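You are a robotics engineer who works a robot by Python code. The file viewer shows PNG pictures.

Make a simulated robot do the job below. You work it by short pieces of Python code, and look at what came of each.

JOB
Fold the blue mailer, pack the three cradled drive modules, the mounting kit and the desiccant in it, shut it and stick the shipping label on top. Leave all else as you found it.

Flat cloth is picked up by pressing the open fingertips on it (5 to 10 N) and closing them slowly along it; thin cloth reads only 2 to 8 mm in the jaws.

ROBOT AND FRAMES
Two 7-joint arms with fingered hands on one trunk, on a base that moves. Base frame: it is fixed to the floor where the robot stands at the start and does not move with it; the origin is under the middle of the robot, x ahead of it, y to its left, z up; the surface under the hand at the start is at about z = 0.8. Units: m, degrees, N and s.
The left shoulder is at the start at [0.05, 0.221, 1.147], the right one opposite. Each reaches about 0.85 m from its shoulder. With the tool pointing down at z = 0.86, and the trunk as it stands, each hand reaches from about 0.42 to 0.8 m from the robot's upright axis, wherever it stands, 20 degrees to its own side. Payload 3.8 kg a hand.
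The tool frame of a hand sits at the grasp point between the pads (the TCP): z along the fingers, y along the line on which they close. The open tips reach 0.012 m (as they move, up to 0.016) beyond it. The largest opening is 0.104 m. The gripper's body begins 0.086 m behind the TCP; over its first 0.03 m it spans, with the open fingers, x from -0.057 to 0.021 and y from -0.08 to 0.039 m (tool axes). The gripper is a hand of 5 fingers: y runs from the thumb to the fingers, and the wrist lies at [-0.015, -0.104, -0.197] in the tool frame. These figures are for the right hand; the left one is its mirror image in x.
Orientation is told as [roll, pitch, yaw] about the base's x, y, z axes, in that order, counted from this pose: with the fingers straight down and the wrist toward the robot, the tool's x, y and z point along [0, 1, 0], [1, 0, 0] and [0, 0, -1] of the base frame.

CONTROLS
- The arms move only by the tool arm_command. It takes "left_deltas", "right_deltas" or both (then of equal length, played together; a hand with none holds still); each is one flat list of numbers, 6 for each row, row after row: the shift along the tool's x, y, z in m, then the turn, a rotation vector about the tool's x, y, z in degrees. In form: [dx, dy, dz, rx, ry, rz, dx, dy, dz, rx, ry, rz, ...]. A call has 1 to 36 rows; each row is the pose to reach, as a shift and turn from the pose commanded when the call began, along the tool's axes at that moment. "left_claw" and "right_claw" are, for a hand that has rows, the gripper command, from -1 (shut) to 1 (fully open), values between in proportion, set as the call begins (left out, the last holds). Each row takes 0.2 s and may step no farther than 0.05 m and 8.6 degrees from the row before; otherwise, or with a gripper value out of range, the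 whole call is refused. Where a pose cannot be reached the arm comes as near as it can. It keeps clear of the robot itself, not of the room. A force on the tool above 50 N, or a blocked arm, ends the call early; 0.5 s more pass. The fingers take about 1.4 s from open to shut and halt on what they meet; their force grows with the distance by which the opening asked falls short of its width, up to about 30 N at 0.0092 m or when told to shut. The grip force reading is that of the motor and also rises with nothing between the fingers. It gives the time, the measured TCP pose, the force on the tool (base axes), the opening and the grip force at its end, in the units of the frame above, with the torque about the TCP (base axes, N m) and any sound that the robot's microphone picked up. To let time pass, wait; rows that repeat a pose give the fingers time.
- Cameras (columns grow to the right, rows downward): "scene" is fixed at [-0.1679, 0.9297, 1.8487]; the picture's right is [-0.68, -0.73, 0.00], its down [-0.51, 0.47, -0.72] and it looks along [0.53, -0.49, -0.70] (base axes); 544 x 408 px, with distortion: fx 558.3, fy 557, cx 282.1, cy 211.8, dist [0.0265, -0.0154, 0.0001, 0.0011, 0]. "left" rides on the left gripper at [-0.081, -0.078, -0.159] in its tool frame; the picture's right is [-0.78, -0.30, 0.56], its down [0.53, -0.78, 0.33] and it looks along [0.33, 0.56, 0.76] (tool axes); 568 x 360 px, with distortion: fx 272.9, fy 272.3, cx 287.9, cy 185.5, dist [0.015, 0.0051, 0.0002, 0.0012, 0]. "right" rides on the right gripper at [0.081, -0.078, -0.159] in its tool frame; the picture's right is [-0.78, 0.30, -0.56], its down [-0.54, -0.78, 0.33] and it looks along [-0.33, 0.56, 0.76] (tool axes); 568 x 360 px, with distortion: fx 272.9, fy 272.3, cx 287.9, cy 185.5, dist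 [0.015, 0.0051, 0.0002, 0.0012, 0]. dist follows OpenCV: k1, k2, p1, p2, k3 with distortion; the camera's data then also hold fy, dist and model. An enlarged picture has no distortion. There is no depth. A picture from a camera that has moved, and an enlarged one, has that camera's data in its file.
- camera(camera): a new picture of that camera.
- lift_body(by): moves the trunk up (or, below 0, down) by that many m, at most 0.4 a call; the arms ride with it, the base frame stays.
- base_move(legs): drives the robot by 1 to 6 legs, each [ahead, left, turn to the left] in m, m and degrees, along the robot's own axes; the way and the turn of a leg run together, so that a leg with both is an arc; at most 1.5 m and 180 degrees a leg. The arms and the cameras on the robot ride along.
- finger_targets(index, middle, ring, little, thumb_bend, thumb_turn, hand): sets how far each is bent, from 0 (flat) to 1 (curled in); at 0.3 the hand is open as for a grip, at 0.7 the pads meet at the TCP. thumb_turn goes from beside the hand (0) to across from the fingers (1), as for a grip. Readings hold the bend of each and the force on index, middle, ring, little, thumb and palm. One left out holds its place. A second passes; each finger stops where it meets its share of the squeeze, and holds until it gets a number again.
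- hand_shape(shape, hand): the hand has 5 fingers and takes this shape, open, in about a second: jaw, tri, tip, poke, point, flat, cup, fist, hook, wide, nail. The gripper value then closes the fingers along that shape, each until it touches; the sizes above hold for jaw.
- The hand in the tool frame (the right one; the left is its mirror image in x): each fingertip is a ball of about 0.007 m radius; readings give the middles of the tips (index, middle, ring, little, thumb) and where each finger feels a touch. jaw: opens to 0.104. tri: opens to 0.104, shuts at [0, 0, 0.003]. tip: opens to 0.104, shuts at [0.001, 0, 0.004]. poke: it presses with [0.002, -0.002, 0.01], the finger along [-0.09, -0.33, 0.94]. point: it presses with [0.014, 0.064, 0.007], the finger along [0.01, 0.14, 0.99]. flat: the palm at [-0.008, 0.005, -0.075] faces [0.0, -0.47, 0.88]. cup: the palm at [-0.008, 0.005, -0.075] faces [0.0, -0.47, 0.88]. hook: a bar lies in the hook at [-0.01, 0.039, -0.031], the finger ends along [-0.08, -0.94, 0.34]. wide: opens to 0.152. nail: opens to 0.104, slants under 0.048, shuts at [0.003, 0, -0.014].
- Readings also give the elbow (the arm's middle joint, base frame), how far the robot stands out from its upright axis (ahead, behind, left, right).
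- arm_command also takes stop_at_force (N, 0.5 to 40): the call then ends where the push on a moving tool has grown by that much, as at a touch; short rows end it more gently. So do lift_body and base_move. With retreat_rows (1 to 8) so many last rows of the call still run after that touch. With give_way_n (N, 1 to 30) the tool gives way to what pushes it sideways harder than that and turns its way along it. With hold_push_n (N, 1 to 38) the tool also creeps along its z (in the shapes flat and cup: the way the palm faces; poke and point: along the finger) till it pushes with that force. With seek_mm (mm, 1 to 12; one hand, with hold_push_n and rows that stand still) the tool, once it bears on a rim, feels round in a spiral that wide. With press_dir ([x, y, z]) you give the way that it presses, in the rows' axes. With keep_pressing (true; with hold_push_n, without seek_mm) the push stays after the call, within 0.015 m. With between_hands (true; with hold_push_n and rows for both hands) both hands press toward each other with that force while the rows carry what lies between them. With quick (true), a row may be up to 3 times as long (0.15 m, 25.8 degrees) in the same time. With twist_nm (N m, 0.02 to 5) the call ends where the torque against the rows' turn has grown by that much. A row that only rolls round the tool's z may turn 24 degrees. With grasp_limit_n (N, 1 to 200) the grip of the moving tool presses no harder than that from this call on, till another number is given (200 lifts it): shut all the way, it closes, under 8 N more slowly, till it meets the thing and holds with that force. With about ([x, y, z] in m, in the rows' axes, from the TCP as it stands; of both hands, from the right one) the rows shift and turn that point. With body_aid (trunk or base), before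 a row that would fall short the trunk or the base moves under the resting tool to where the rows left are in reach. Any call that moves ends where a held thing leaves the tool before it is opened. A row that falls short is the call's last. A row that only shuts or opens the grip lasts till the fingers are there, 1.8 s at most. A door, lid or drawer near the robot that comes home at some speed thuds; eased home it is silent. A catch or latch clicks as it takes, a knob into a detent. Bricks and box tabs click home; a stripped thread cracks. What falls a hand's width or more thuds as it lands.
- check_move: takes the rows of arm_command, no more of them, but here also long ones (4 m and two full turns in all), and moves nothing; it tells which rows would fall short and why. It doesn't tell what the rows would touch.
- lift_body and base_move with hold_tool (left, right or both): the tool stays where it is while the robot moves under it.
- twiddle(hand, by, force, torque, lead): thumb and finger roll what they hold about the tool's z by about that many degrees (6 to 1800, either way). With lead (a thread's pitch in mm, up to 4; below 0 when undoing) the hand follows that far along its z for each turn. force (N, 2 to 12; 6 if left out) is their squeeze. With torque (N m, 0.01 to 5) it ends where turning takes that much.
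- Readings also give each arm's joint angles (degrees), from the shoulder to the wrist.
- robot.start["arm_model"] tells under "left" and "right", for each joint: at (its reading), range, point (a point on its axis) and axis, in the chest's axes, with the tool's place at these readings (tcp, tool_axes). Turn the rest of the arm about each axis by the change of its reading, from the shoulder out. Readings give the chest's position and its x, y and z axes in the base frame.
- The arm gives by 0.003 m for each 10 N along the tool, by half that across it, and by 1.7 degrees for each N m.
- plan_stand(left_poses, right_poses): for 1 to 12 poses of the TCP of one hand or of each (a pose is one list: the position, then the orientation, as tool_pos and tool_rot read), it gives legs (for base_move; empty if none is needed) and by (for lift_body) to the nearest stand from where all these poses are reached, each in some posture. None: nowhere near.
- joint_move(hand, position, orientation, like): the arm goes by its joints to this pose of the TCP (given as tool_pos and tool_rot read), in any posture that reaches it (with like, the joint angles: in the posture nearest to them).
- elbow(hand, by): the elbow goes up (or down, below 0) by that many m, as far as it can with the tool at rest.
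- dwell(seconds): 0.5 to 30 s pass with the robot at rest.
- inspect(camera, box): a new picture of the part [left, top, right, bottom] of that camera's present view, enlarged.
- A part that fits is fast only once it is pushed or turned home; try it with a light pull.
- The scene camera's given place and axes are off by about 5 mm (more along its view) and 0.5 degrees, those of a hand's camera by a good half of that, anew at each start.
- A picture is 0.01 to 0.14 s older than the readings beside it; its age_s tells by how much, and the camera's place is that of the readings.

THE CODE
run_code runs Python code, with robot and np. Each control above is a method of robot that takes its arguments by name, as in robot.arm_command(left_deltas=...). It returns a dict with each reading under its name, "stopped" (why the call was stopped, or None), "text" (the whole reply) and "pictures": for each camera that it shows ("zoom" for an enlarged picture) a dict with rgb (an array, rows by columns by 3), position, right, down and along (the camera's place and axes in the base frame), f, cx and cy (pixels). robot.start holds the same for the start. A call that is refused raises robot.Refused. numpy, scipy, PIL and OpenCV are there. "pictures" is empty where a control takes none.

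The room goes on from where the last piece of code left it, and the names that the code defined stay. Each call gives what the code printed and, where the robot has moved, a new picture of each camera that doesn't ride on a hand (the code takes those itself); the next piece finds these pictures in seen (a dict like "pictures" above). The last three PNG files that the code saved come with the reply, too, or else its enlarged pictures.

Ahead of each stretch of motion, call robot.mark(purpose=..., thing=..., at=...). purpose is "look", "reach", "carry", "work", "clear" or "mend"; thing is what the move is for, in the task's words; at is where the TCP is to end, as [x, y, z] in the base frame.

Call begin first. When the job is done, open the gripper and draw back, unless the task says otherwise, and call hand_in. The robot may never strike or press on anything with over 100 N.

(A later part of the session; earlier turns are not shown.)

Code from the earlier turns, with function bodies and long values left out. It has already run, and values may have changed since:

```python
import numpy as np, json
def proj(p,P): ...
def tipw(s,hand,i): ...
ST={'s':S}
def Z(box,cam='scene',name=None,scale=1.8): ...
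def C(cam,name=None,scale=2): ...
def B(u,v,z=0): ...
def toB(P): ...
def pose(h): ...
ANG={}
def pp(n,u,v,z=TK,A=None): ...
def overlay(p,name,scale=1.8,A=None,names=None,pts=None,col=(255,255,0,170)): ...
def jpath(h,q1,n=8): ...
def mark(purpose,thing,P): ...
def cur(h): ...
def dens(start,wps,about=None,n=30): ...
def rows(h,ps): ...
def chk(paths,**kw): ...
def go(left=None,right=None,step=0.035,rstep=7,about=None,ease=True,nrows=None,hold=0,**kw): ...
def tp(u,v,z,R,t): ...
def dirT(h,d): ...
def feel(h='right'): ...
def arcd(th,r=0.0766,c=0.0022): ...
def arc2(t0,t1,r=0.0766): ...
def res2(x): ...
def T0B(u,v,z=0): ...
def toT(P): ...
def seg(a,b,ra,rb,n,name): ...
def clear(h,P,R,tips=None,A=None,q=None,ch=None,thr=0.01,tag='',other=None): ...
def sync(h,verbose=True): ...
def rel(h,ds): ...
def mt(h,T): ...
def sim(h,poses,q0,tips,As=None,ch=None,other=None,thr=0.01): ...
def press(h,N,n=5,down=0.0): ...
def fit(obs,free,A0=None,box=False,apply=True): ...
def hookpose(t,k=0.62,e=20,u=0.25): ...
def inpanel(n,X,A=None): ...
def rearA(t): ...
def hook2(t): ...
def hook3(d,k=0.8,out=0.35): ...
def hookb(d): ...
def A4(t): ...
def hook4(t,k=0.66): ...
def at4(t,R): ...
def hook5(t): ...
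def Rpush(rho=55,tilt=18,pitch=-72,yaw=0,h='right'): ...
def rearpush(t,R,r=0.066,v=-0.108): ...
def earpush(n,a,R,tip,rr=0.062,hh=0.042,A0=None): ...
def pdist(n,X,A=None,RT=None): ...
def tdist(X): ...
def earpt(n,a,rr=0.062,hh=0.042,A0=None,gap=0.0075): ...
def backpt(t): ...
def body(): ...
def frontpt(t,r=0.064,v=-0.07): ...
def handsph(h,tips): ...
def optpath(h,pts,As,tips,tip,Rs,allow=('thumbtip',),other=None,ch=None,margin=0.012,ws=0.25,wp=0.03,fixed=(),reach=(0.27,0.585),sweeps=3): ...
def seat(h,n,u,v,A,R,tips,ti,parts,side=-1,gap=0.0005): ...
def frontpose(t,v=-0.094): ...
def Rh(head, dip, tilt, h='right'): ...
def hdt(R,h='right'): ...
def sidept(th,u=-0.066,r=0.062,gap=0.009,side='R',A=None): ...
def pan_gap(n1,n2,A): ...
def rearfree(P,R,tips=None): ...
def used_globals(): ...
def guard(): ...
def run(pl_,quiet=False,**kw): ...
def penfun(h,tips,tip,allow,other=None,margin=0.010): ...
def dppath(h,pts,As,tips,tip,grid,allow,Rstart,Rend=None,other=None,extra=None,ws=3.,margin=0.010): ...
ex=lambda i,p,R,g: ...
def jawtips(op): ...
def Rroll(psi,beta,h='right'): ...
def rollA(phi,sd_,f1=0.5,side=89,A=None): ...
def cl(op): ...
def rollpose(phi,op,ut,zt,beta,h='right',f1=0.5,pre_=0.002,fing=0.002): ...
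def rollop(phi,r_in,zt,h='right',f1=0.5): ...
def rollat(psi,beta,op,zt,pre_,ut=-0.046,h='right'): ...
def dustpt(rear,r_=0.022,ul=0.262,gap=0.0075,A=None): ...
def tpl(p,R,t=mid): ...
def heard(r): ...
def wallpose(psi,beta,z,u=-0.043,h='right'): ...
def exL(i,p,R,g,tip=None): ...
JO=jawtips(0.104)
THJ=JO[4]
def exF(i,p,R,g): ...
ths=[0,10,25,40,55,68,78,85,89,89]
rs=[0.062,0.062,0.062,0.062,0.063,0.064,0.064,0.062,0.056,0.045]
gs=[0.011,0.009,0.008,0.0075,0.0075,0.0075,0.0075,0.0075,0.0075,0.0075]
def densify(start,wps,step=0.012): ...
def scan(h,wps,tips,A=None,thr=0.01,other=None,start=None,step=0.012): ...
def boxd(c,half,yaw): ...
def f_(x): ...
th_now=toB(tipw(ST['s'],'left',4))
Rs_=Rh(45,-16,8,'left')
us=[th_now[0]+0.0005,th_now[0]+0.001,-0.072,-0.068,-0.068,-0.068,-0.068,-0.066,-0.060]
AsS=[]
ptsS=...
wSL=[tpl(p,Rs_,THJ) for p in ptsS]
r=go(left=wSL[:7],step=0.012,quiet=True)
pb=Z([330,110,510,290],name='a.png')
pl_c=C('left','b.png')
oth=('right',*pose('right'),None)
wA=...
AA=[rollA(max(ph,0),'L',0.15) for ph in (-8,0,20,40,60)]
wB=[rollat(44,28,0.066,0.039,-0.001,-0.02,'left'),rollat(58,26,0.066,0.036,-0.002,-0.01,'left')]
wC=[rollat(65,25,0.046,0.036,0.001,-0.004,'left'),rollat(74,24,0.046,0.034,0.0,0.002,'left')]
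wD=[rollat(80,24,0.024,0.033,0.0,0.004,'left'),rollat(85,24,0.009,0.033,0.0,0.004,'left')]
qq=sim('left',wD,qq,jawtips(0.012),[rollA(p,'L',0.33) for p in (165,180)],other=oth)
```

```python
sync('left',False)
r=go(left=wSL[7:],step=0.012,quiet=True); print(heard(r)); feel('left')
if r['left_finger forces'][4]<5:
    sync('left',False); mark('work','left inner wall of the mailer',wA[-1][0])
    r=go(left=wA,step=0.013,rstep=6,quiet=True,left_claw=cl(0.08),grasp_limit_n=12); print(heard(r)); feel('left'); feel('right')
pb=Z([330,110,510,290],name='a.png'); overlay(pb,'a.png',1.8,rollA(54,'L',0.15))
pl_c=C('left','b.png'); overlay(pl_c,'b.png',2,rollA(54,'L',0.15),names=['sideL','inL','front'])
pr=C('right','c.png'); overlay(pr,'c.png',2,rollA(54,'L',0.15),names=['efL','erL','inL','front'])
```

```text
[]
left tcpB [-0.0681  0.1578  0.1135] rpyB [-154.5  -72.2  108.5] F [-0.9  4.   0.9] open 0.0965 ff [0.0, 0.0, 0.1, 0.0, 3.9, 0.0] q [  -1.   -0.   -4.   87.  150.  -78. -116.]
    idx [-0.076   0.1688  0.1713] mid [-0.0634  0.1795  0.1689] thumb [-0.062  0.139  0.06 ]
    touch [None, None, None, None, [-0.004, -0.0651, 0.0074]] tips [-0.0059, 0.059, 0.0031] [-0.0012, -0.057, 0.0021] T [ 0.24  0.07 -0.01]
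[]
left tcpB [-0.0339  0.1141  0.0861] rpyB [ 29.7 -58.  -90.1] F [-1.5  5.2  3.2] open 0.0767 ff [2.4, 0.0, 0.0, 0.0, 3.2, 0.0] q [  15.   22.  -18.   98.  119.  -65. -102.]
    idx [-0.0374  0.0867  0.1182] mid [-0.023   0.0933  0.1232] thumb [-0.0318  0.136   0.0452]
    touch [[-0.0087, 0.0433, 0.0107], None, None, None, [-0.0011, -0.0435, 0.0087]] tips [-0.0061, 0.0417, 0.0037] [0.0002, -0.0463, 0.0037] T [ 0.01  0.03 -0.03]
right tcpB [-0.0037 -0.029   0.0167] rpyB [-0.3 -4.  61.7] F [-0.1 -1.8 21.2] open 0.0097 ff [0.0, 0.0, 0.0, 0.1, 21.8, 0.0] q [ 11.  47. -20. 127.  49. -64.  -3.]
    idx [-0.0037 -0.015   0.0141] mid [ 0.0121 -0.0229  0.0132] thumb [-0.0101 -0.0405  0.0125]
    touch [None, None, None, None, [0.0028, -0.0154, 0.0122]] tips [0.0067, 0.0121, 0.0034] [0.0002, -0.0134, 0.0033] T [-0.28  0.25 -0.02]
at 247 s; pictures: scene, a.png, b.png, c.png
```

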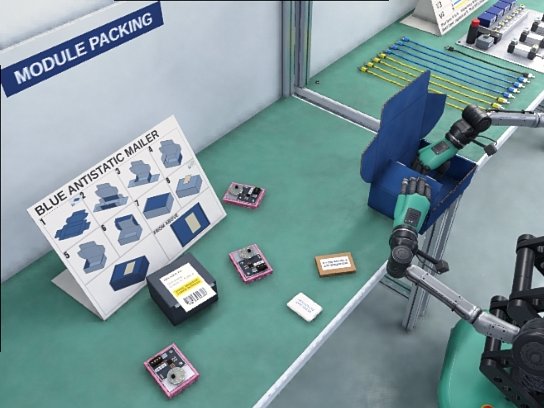

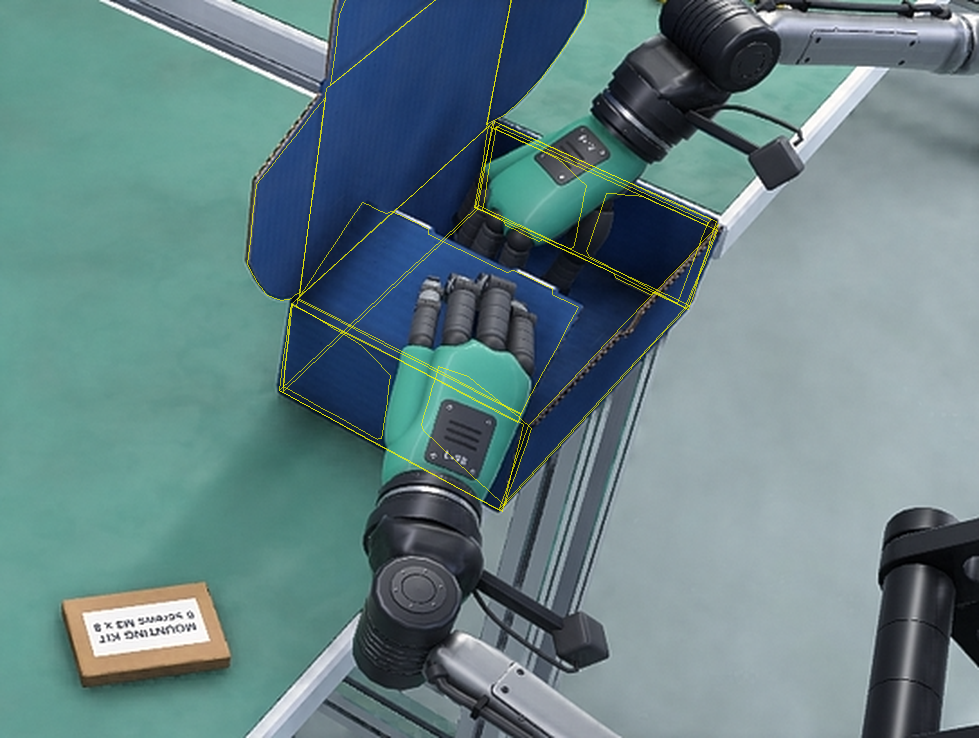

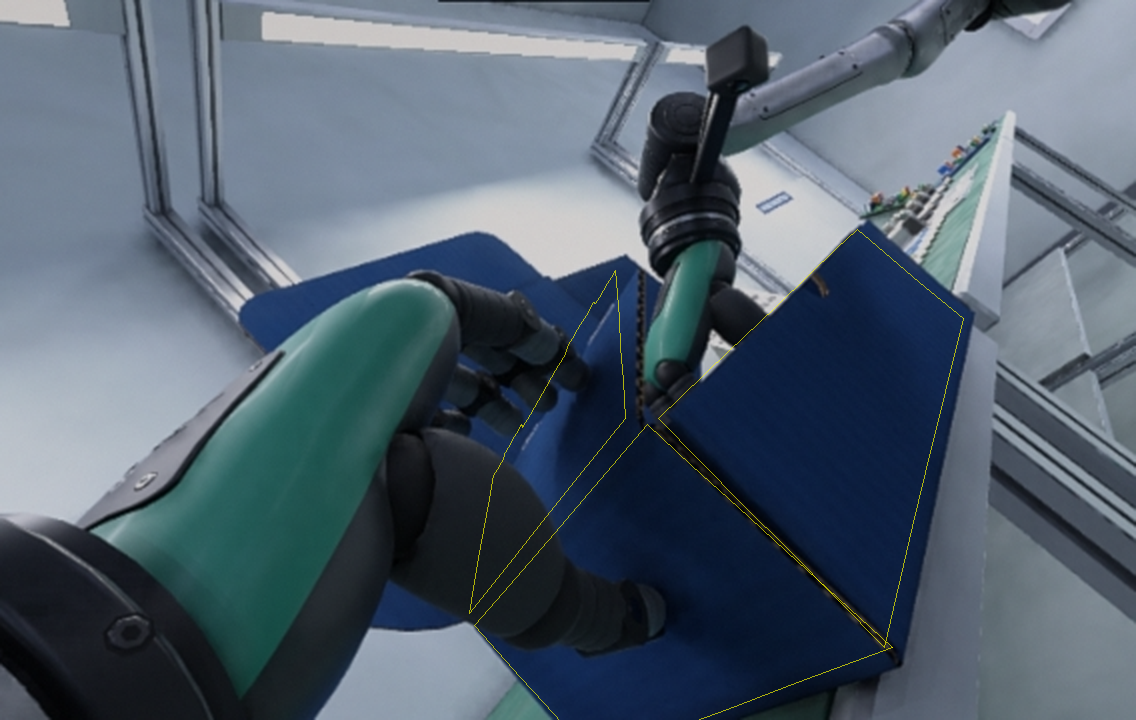

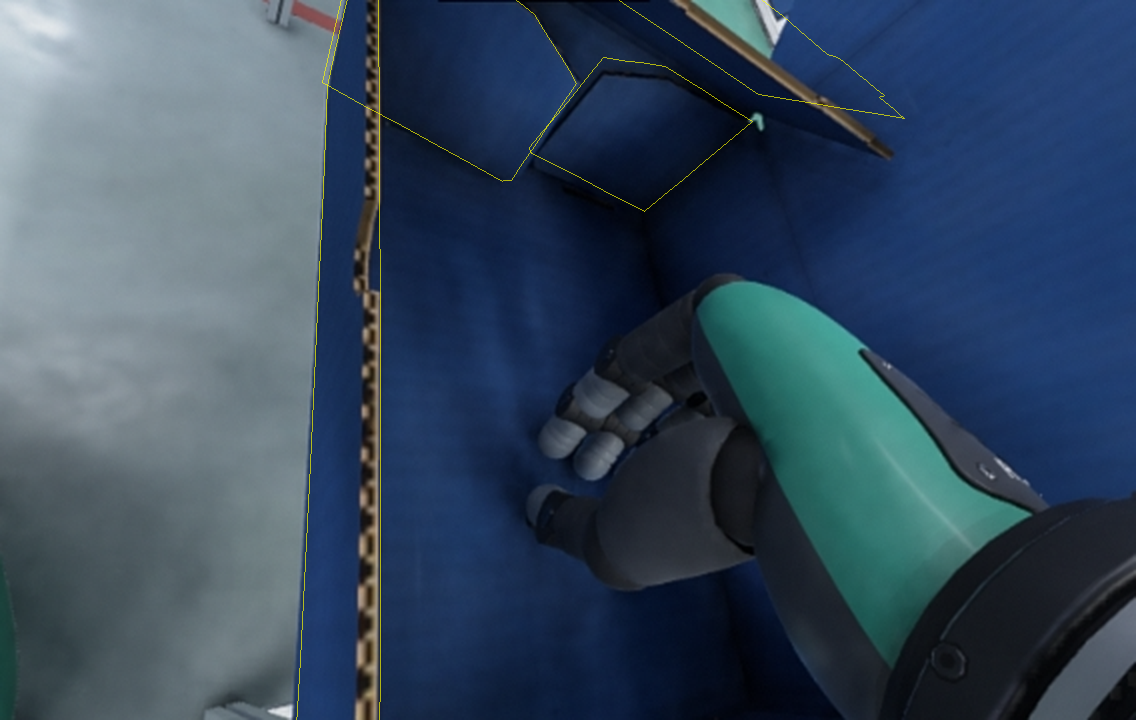

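```python
sync('left',False)
mark('work','left inner wall of the mailer',wC[-1][0])
r=go(left=wB,step=0.01,rstep=7,ease=False,quiet=True,left_claw=cl(0.066),stop_at_force=7); print(heard(r)); feel('left')
if max(r['left_finger forces'])<5.5 and not (r['stopped'] and 'left the tool' not in r['stopped']):
    sync('left',False)
    r=go(left=wC,step=0.01,rstep=7,ease=False,quiet=True,left_claw=cl(0.046),stop_at_force=7); print(heard(r)); feel('left')
feel('right')
pb=Z([330,110,510,290],name='a.png'); overlay(pb,'a.png',1.8,rollA(130,'L',0.15))
pl_c=Z([240,140,400,280],'left',name='b.png')
pr=C('right','c.png')
```

```text
[]
left tcpB [-0.0135  0.1078  0.064 ] rpyB [ 26.  -32.2 -90.1] F [-1.4 -0.1  5.1] open 0.0566 ff [5.0, 0.0, 0.0, 0.0, 1.5, 0.1] q [ 28.  30. -31. 102.  98. -61. -86.]
    idx [-0.0176  0.0746  0.0779] mid [-0.0016  0.0794  0.0829] thumb [-0.0122  0.1375  0.0427]
    touch [[-0.0079, 0.0331, 0.008], None, None, None, [-0.0017, -0.0312, 0.006]] tips [-0.0062, 0.0355, 0.0036] [0.0002, -0.0365, 0.0025] T [-0.11  0.02 -0.03]
[]
left tcpB [-0.0008  0.1068  0.0508] rpyB [ 24.  -15.9 -89.5] F [-1.7  0.4  1.1] open 0.0418 ff [2.9, 0.1, 0.0, 0.0, 2.8, 0.0] q [ 38.  30. -39. 103.  83. -64. -74.]
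    idx [-0.0044  0.0808  0.0521] mid [0.0117 0.0815 0.0591] thumb [-0.0012  0.1344  0.0398]
    touch [[-0.007, 0.0217, 0.0055], None, None, None, [-0.0007, -0.0239, 0.0046]] tips [-0.0059, 0.0254, 0.0038] [-0.0014, -0.0295, 0.0027] T [-0.02  0.02 -0.04]
right tcpB [-0.0032 -0.029   0.0168] rpyB [-0.3 -3.8 61.7] F [ 0.6 -1.5 22.7] open 0.0095 ff [0.1, 0.0, 0.0, 0.1, 22.8, 0.0] q [ 11.  47. -20. 127.  49. -64.  -3.]
    idx [-0.0032 -0.015   0.0142] mid [ 0.0126 -0.0229  0.0133] thumb [-0.0096 -0.0405  0.0126]
    touch [None, None, None, None, [0.0037, -0.0153, 0.0125]] tips [0.0067, 0.0121, 0.0034] [0.0002, -0.0134, 0.0033] T [-0.31  0.18  0.02]
at 250 s; pictures: scene, a.png, b.png, c.png
```

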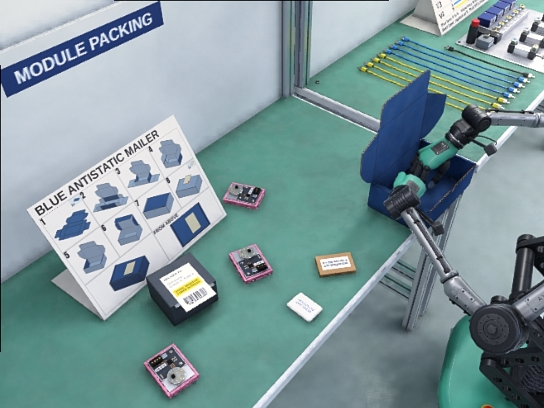

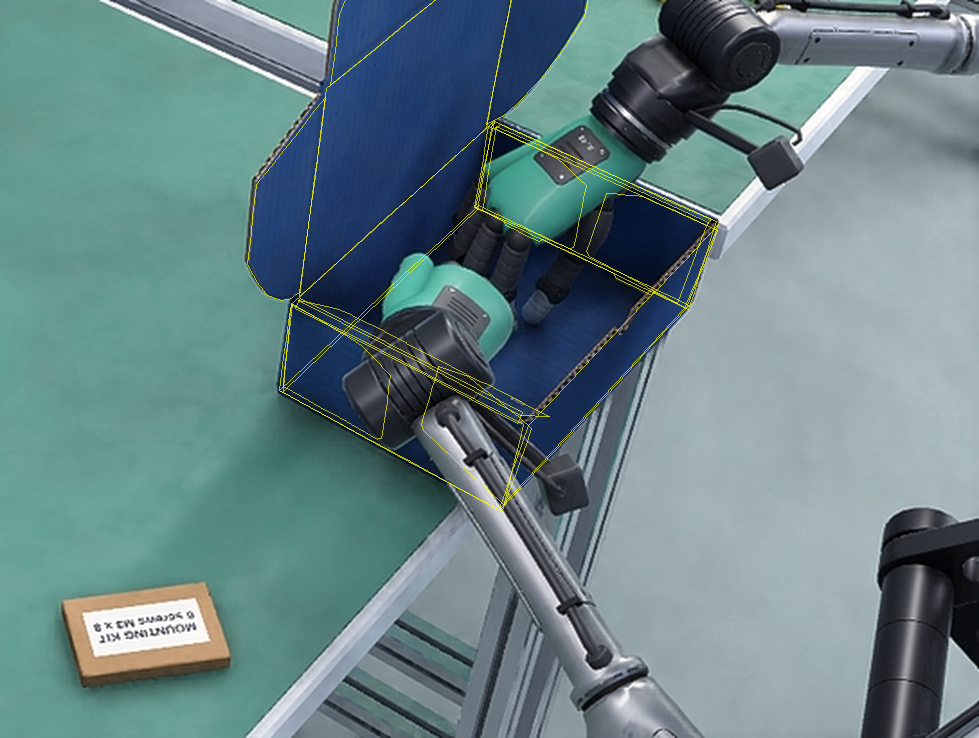

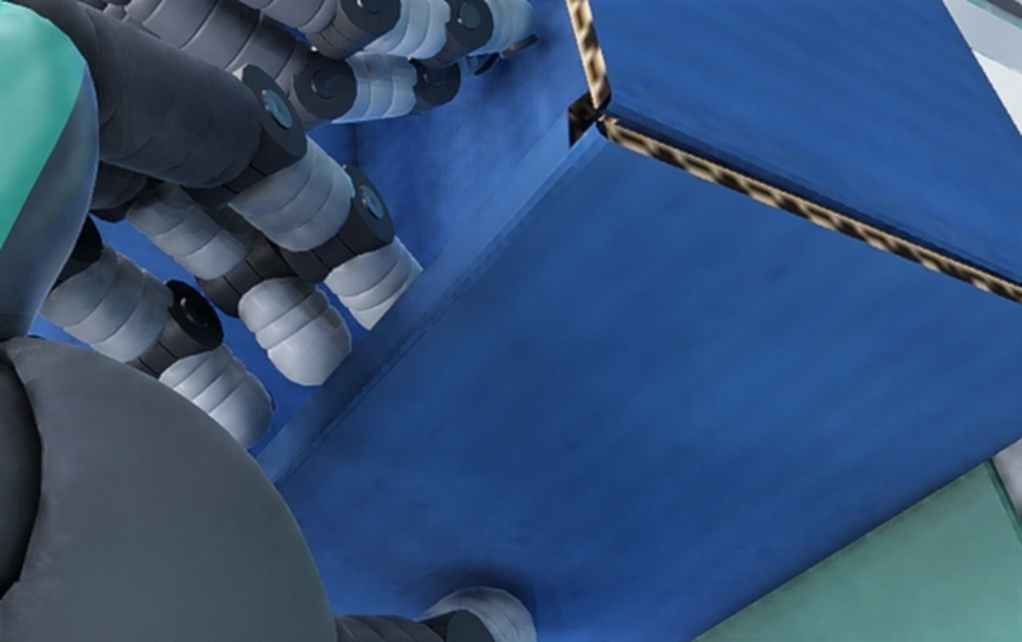

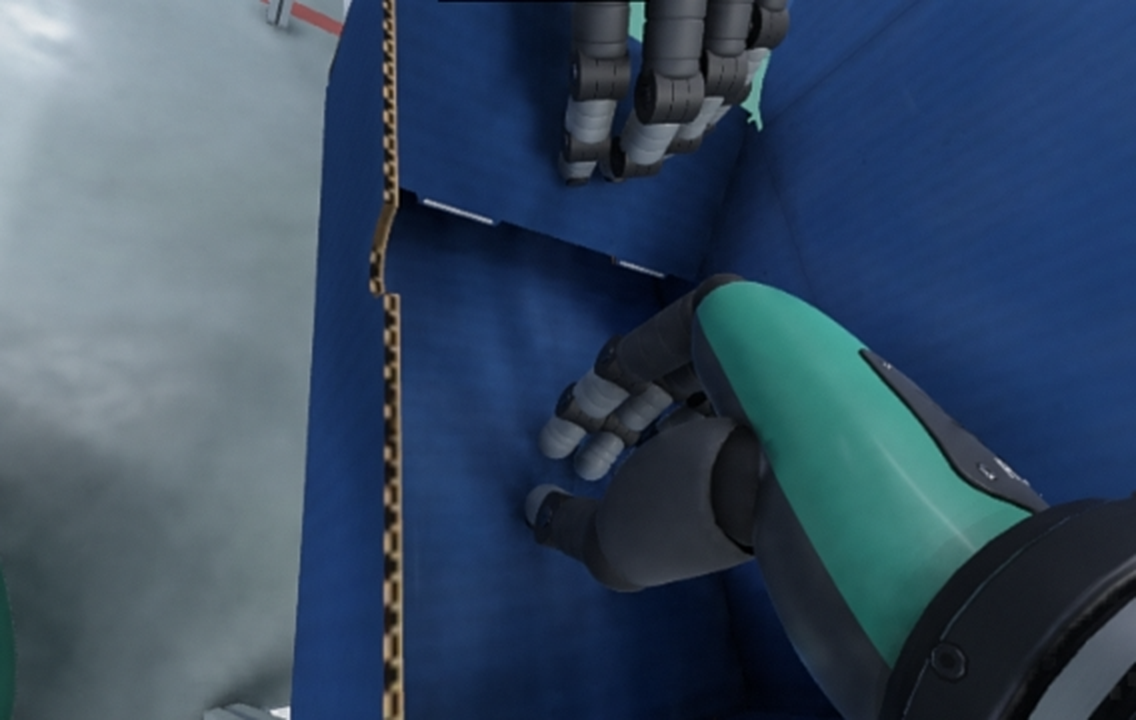

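```python
ANG.update(front=89,efL=90,erL=90,sideL=90,spL=70,inL=110)
sync('left',False)
wD=[rollat(80,24,0.022,0.032,-0.001,0.004,'left'),rollat(85,24,0.009,0.029,-0.001,0.004,'left')]
mark('work','left inner wall of the mailer (tabs into the slots)',wD[-1][0])
r=go(left=wD,step=0.008,rstep=5,ease=False,hold=2,quiet=True,left_claw=-1,grasp_limit_n=14); print(heard(r)); feel('left'); feel('right')
pl_c=Z([240,140,400,280],'left',name='b.png')
pr=Z([170,0,400,140],'right',name='c.png')
pb=Z([330,110,510,290],name='a.png')
```

```text
['stopped in row 4 (left hand): the held thing left the tool; the commanded pose is now the measured one']
left tcpB [0.     0.1205 0.0394] rpyB [ 24.2  -7.1 -90.5] F [ 0.1 -2.8  0.1] open 0.0254 ff [3.9, 0.8, 0.9, 0.1, 2.2, 0.0] q [ 41.  31. -43. 104.  76. -66. -72.]
    idx [-0.0037  0.1017  0.0357] mid [0.0115 0.1015 0.0432] thumb [0.0002 0.1379 0.0362]
    touch [[-0.0059, 0.0135, 0.0051], [0.0106, 0.0115, 0.0045], [0.0271, 0.0096, 0.0007], None, [-0.0013, -0.0088, 0.0017]] tips [-0.0057, 0.0183, 0.004] [-0.0004, -0.0176, 0.0009] T [-0.04  0.04  0.  ]
right tcpB [-0.0033 -0.0289  0.0168] rpyB [-0.2 -4.  61.7] F [-0.2 -1.6 23.7] open 0.0094 ff [0.0, 0.0, 0.0, 0.0, 23.0, 0.1] q [ 11.  47. -20. 127.  49. -64.  -3.]
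    idx [-0.0033 -0.0149  0.0142] mid [ 0.0125 -0.0228  0.0133] thumb [-0.0096 -0.0404  0.0126]
    touch [None, None, None, None, [0.0043, -0.0157, 0.0121]] tips [0.0067, 0.0121, 0.0034] [0.0002, -0.0134, 0.0033] T [-0.29  0.27  0.01]
at 251 s; pictures: scene, b.png, c.png, a.png
```

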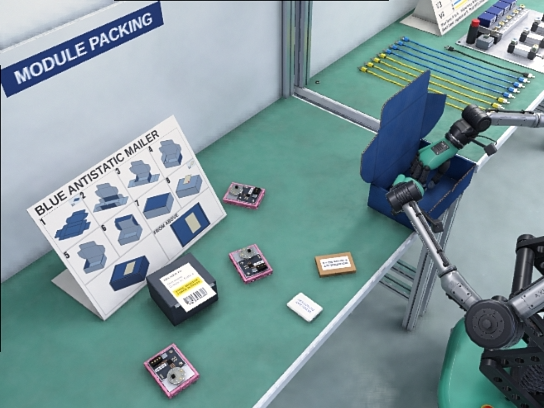

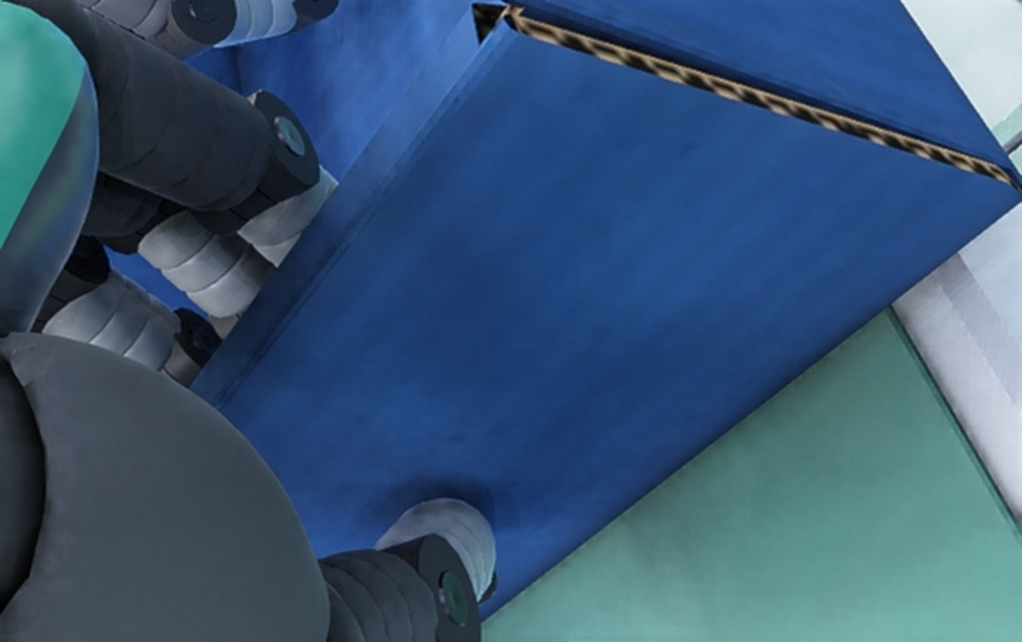

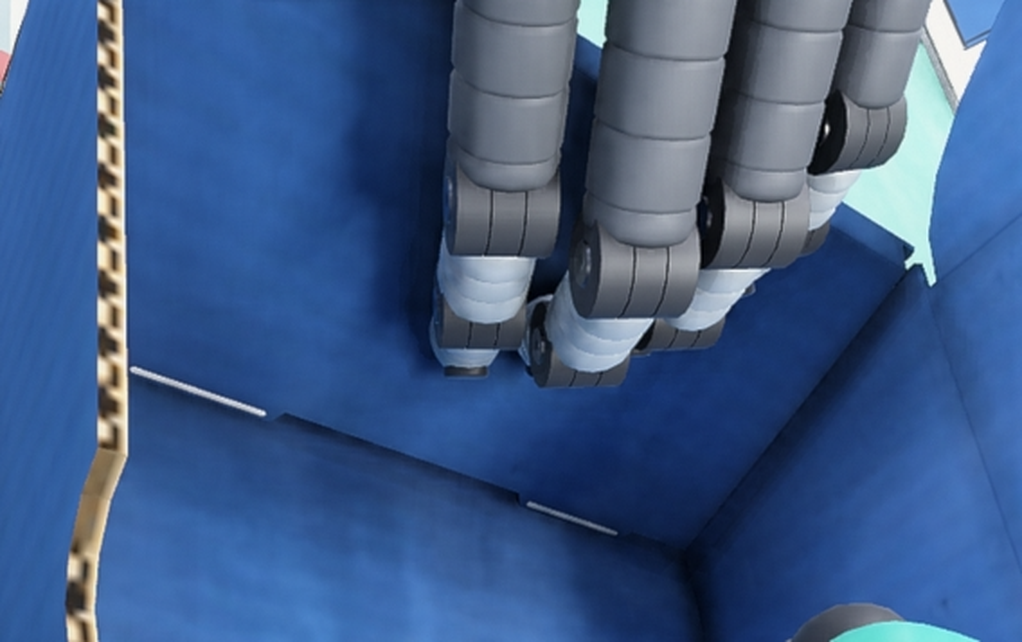

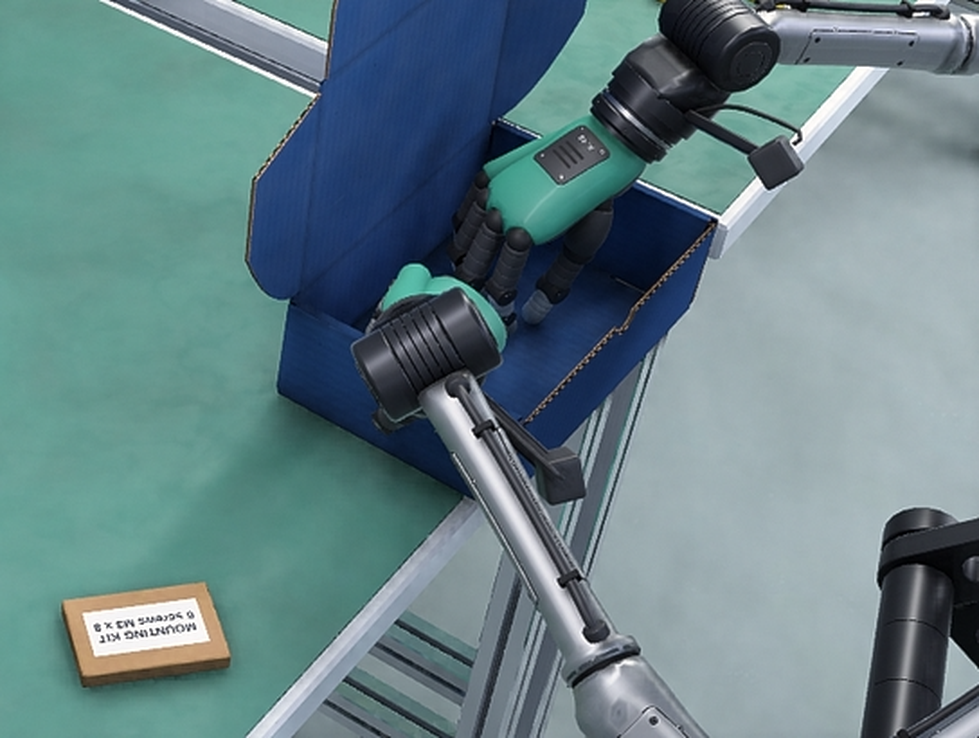

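```python
sync('left',False)
r=go(left=wD[1:],nrows=2,hold=3,quiet=True,left_claw=-1,grasp_limit_n=20); print(heard(r)); feel('left'); feel('right')
pl_c=Z([240,110,400,250],'left',name='b.png')
pr=Z([170,0,400,140],'right',name='c.png')
```

```text
off target left [-0.0021 -0.0042  0.0041]
[]
left tcpB [0.0002 0.121  0.0394] rpyB [ 24.1  -5.6 -90.3] F [-1.7 -6.9  6.8] open 0.0195 ff [15.2, 5.5, 1.4, 0.1, 14.8, 0.1] q [ 42.  31. -44. 104.  75. -67. -71.]
    idx [-0.0039  0.1034  0.0358] mid [0.0111 0.1056 0.0419] thumb [-0.0003  0.1361  0.0364]
    touch [[-0.0072, 0.0133, 0.0045], [0.0112, 0.0122, 0.0041], [0.0277, 0.009, 0.0005], None, [-0.0008, -0.0098, 0.0022]] tips [-0.0058, 0.0172, 0.0032] [-0.0011, -0.0153, 0.0012] T [-0.11  0.02 -0.07]
right tcpB [-0.0033 -0.03    0.0156] rpyB [-0.2 -4.1 61.7] F [-0.2 -0.7 22. ] open 0.0095 ff [0.1, 0.0, 0.1, 0.0, 22.0, 0.0] q [ 11.  47. -20. 127.  49. -64.  -3.]
    idx [-0.0033 -0.016   0.0131] mid [ 0.0125 -0.0239  0.0122] thumb [-0.009  -0.0404  0.0119]
    touch [None, None, None, None, [0.0041, -0.0159, 0.0122]] tips [0.0067, 0.0121, 0.0034] [0.0001, -0.0121, 0.0028] T [-0.27  0.22 -0.03]
at 253 s; pictures: scene, b.png, c.png
```

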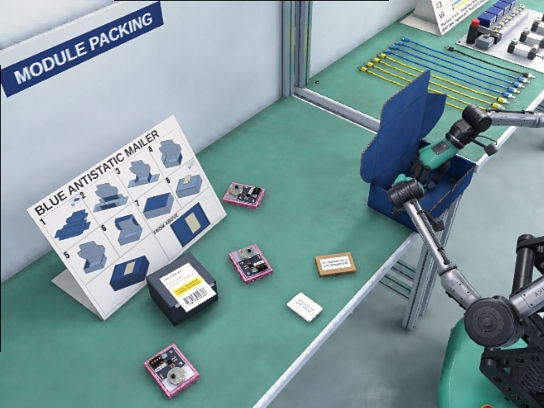

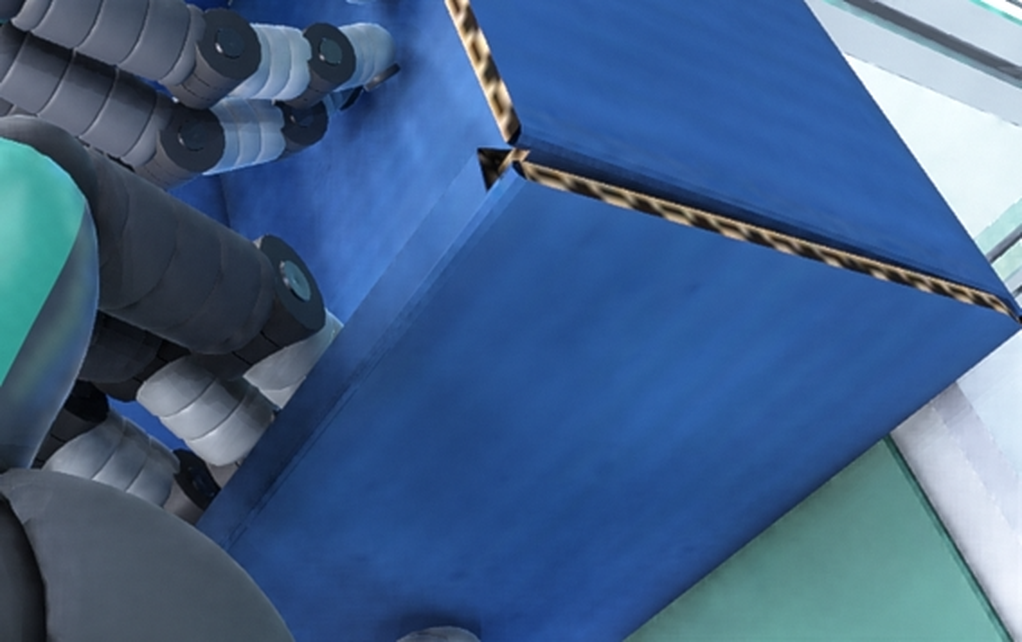

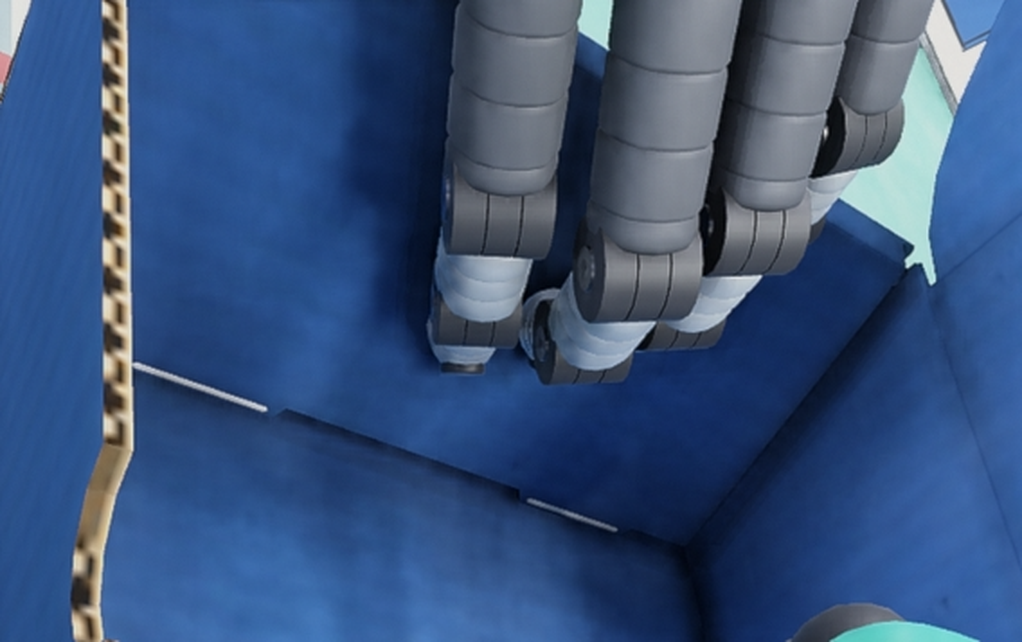

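```python
sync('left',False)
wU=[(B(0.001,0.1235,0.0415),Rroll(80,24,'left')),(B(0.001,0.1245,0.0435),Rroll(77,24,'left'))]
r=go(left=wU,nrows=3,hold=2,quiet=True,left_claw=-1,grasp_limit_n=200); print(heard(r)); feel('left'); feel('right')
pl_c=Z([240,110,400,250],'left',name='b.png')
pr=Z([170,0,400,140],'right',name='c.png')
```

```text
[]
left tcpB [0.0006 0.1251 0.0407] rpyB [ 23.7 -12.1 -89.9] F [ 0.7 -3.  -3.9] open 0.0154 ff [13.3, 5.9, 2.5, 2.9, 22.2, 0.0] q [ 39.  31. -40. 102.  81. -65. -75.]
    idx [-0.0058  0.1103  0.0363] mid [0.0108 0.1109 0.0446] thumb [-0.0006  0.1383  0.0362]
    touch [[-0.0093, 0.0092, 0.0037], [0.0096, 0.0091, 0.0042], [0.0266, 0.0089, 0.0001], [0.0424, 0.0093, -0.012], [-0.0021, -0.0092, 0.0018]] tips [-0.0089, 0.0135, 0.0042] [-0.0017, -0.0139, 0.001] T [ 0.18 -0.09 -0.14]
right tcpB [-0.0021 -0.0298  0.0161] rpyB [-0.1 -4.  61.7] F [-1.   0.1 22.4] open 0.0113 ff [0.0, 0.0, 0.0, 0.0, 21.9, 0.0] q [ 11.  47. -20. 127.  49. -64.  -3.]
    idx [-0.0022 -0.0158  0.0135] mid [ 0.0137 -0.0237  0.0126] thumb [-0.0085 -0.0397  0.0122]
    touch [None, None, None, None, [0.005, -0.0156, 0.0112]] tips [0.0067, 0.0121, 0.0034] [0.0009, -0.012, 0.0031] T [-0.22  0.26  0.  ]
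at 254 s; pictures: scene, b.png, c.png
```

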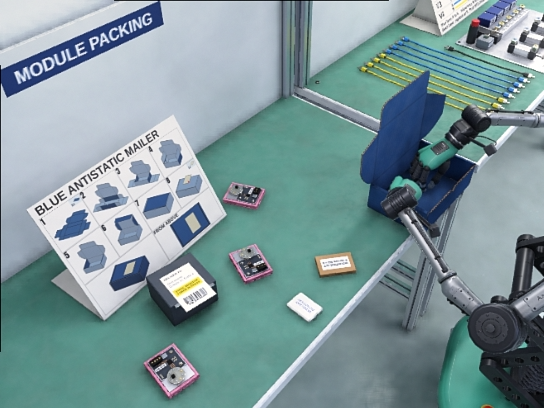

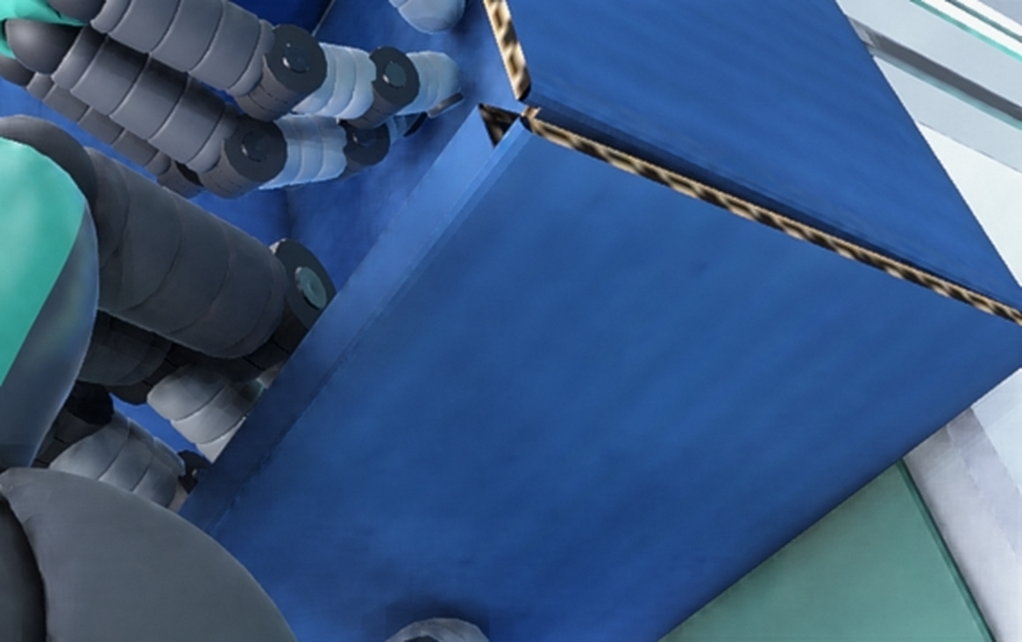

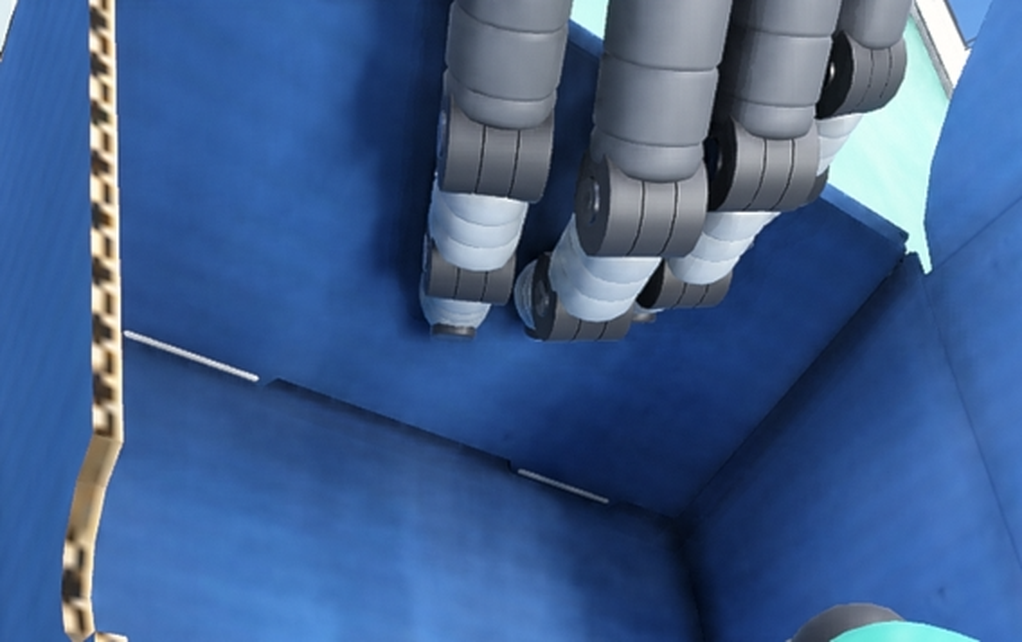

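```python
pr=Z([185,55,335,125],'right',name='a.png')
pl_c=Z([315,112,365,152],'left',name='b.png')
pb=Z([370,160,440,230],name='c.png')
for a1 in (60,70,80,90,100):
    A={**ANG,'spL':a1}; a=proj(pl_c,pp('spL',-0.0805,0.2052,0,A)); b=proj(pl_c,pp('spL',-0.0805,0.2123,0,A)); print(a1,np.round((b-a)*1.8))
print(r['left_bend'],r['left_grip_force'])
```

```text
60 [-139. -177.]
70 [-108. -175.]
80 [ -74. -167.]
90 [ -39. -154.]
100 [  -3. -137.]
[0.65, 0.65, 0.65, 0.67, 0.62, 1.0] 29.8
at 254 s; pictures: a.png, b.png, c.png
```

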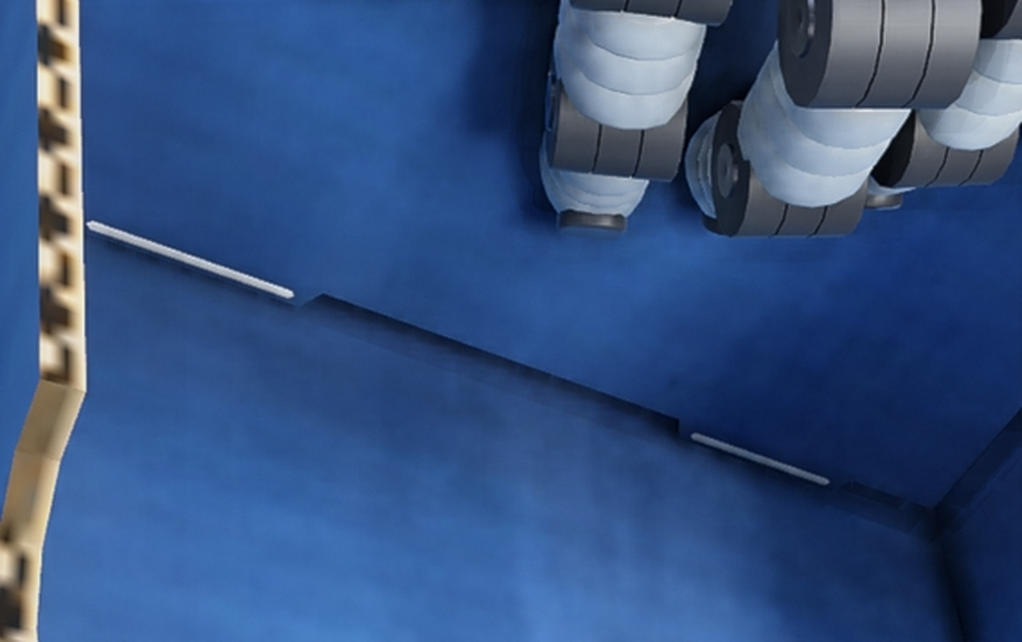

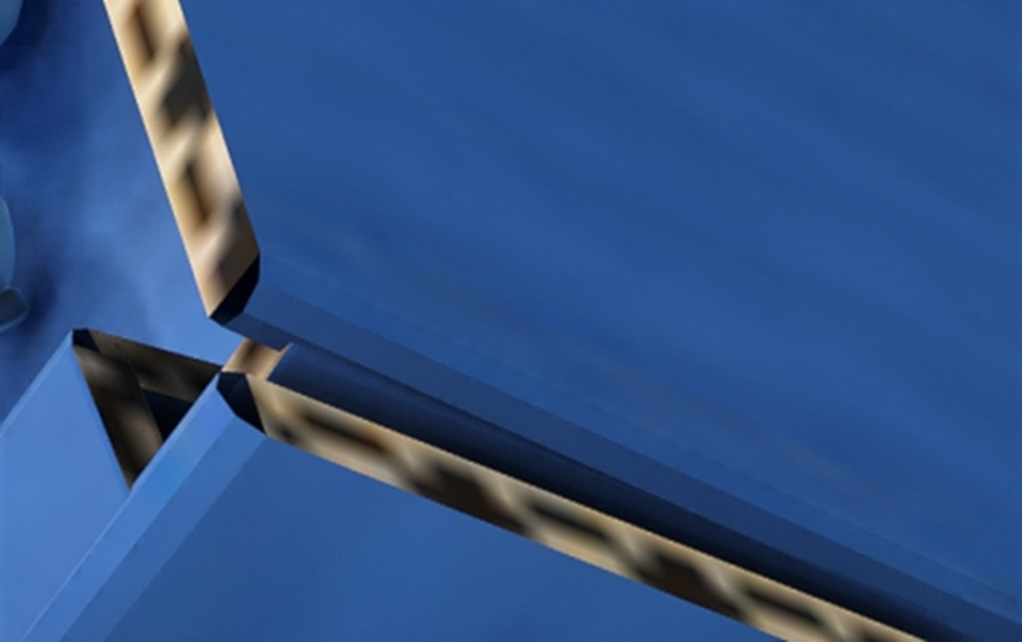

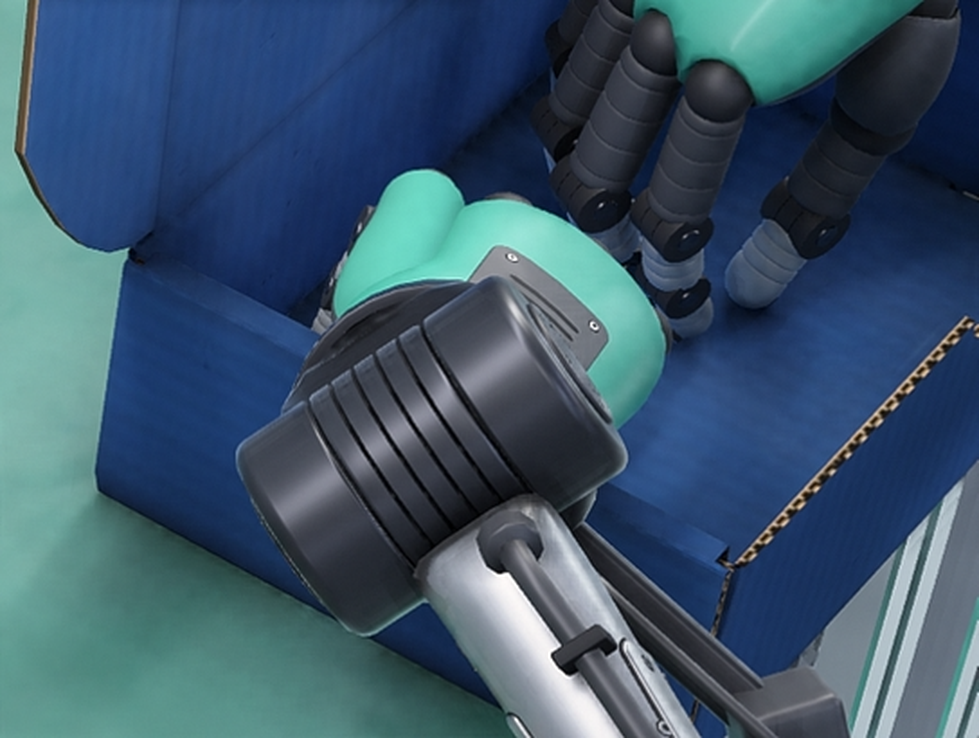

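```python
sync('left',False); P,R=cur('left'); print(np.round(toB(P),4))
wU=[(B(0.001,0.128,0.046),Rroll(68,24,'left'))]
r=go(left=wU,nrows=3,hold=2,quiet=True); print(heard(r)); feel('left'); feel('right')
pl_c=Z([240,110,400,250],'left',name='b.png')
pr=Z([170,0,400,140],'right',name='c.png')
```

```text
[0.0009 0.1246 0.0436]
  off target left [-0.0004 -0.0029 -0.0034]
[]
left tcpB [0.0006 0.1251 0.0426] rpyB [ 23.7 -21.4 -90.4] F [ 0.8 -7.5 -5.5] open 0.0141 ff [14.2, 5.0, 5.2, 7.0, 25.7, 0.0] q [ 35.  31. -36.  99.  91. -64. -83.]
    idx [-0.0069  0.1118  0.0388] mid [0.0107 0.1117 0.0488] thumb [0.0004 0.137  0.0368]
    touch [[-0.0094, 0.0071, 0.0028], [0.0098, 0.0093, 0.0036], [0.027, 0.0101, -0.0003], [0.0413, 0.0139, -0.0122], [-0.0021, -0.0094, 0.0031]] tips [-0.0102, 0.011, 0.0047] [-0.0007, -0.0132, 0.0009] T [ 0.41  0.08 -0.25]
right tcpB [-0.0024 -0.0293  0.0159] rpyB [ 0.1 -4.1 61.7] F [-0.9  2.4 19.6] open 0.012 ff [0.1, 0.1, 0.1, 0.0, 19.8, 0.1] q [ 11.  47. -20. 127.  49. -64.  -3.]
    idx [-0.0025 -0.0152  0.0134] mid [ 0.0134 -0.0231  0.0124] thumb [-0.0086 -0.0389  0.0128]
    touch [None, None, None, None, [0.0044, -0.0151, 0.0104]] tips [0.0067, 0.0121, 0.0034] [0.0009, -0.0116, 0.0023] T [-0.2   0.21 -0.04]
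at 256 s; pictures: scene, b.png, c.png
```

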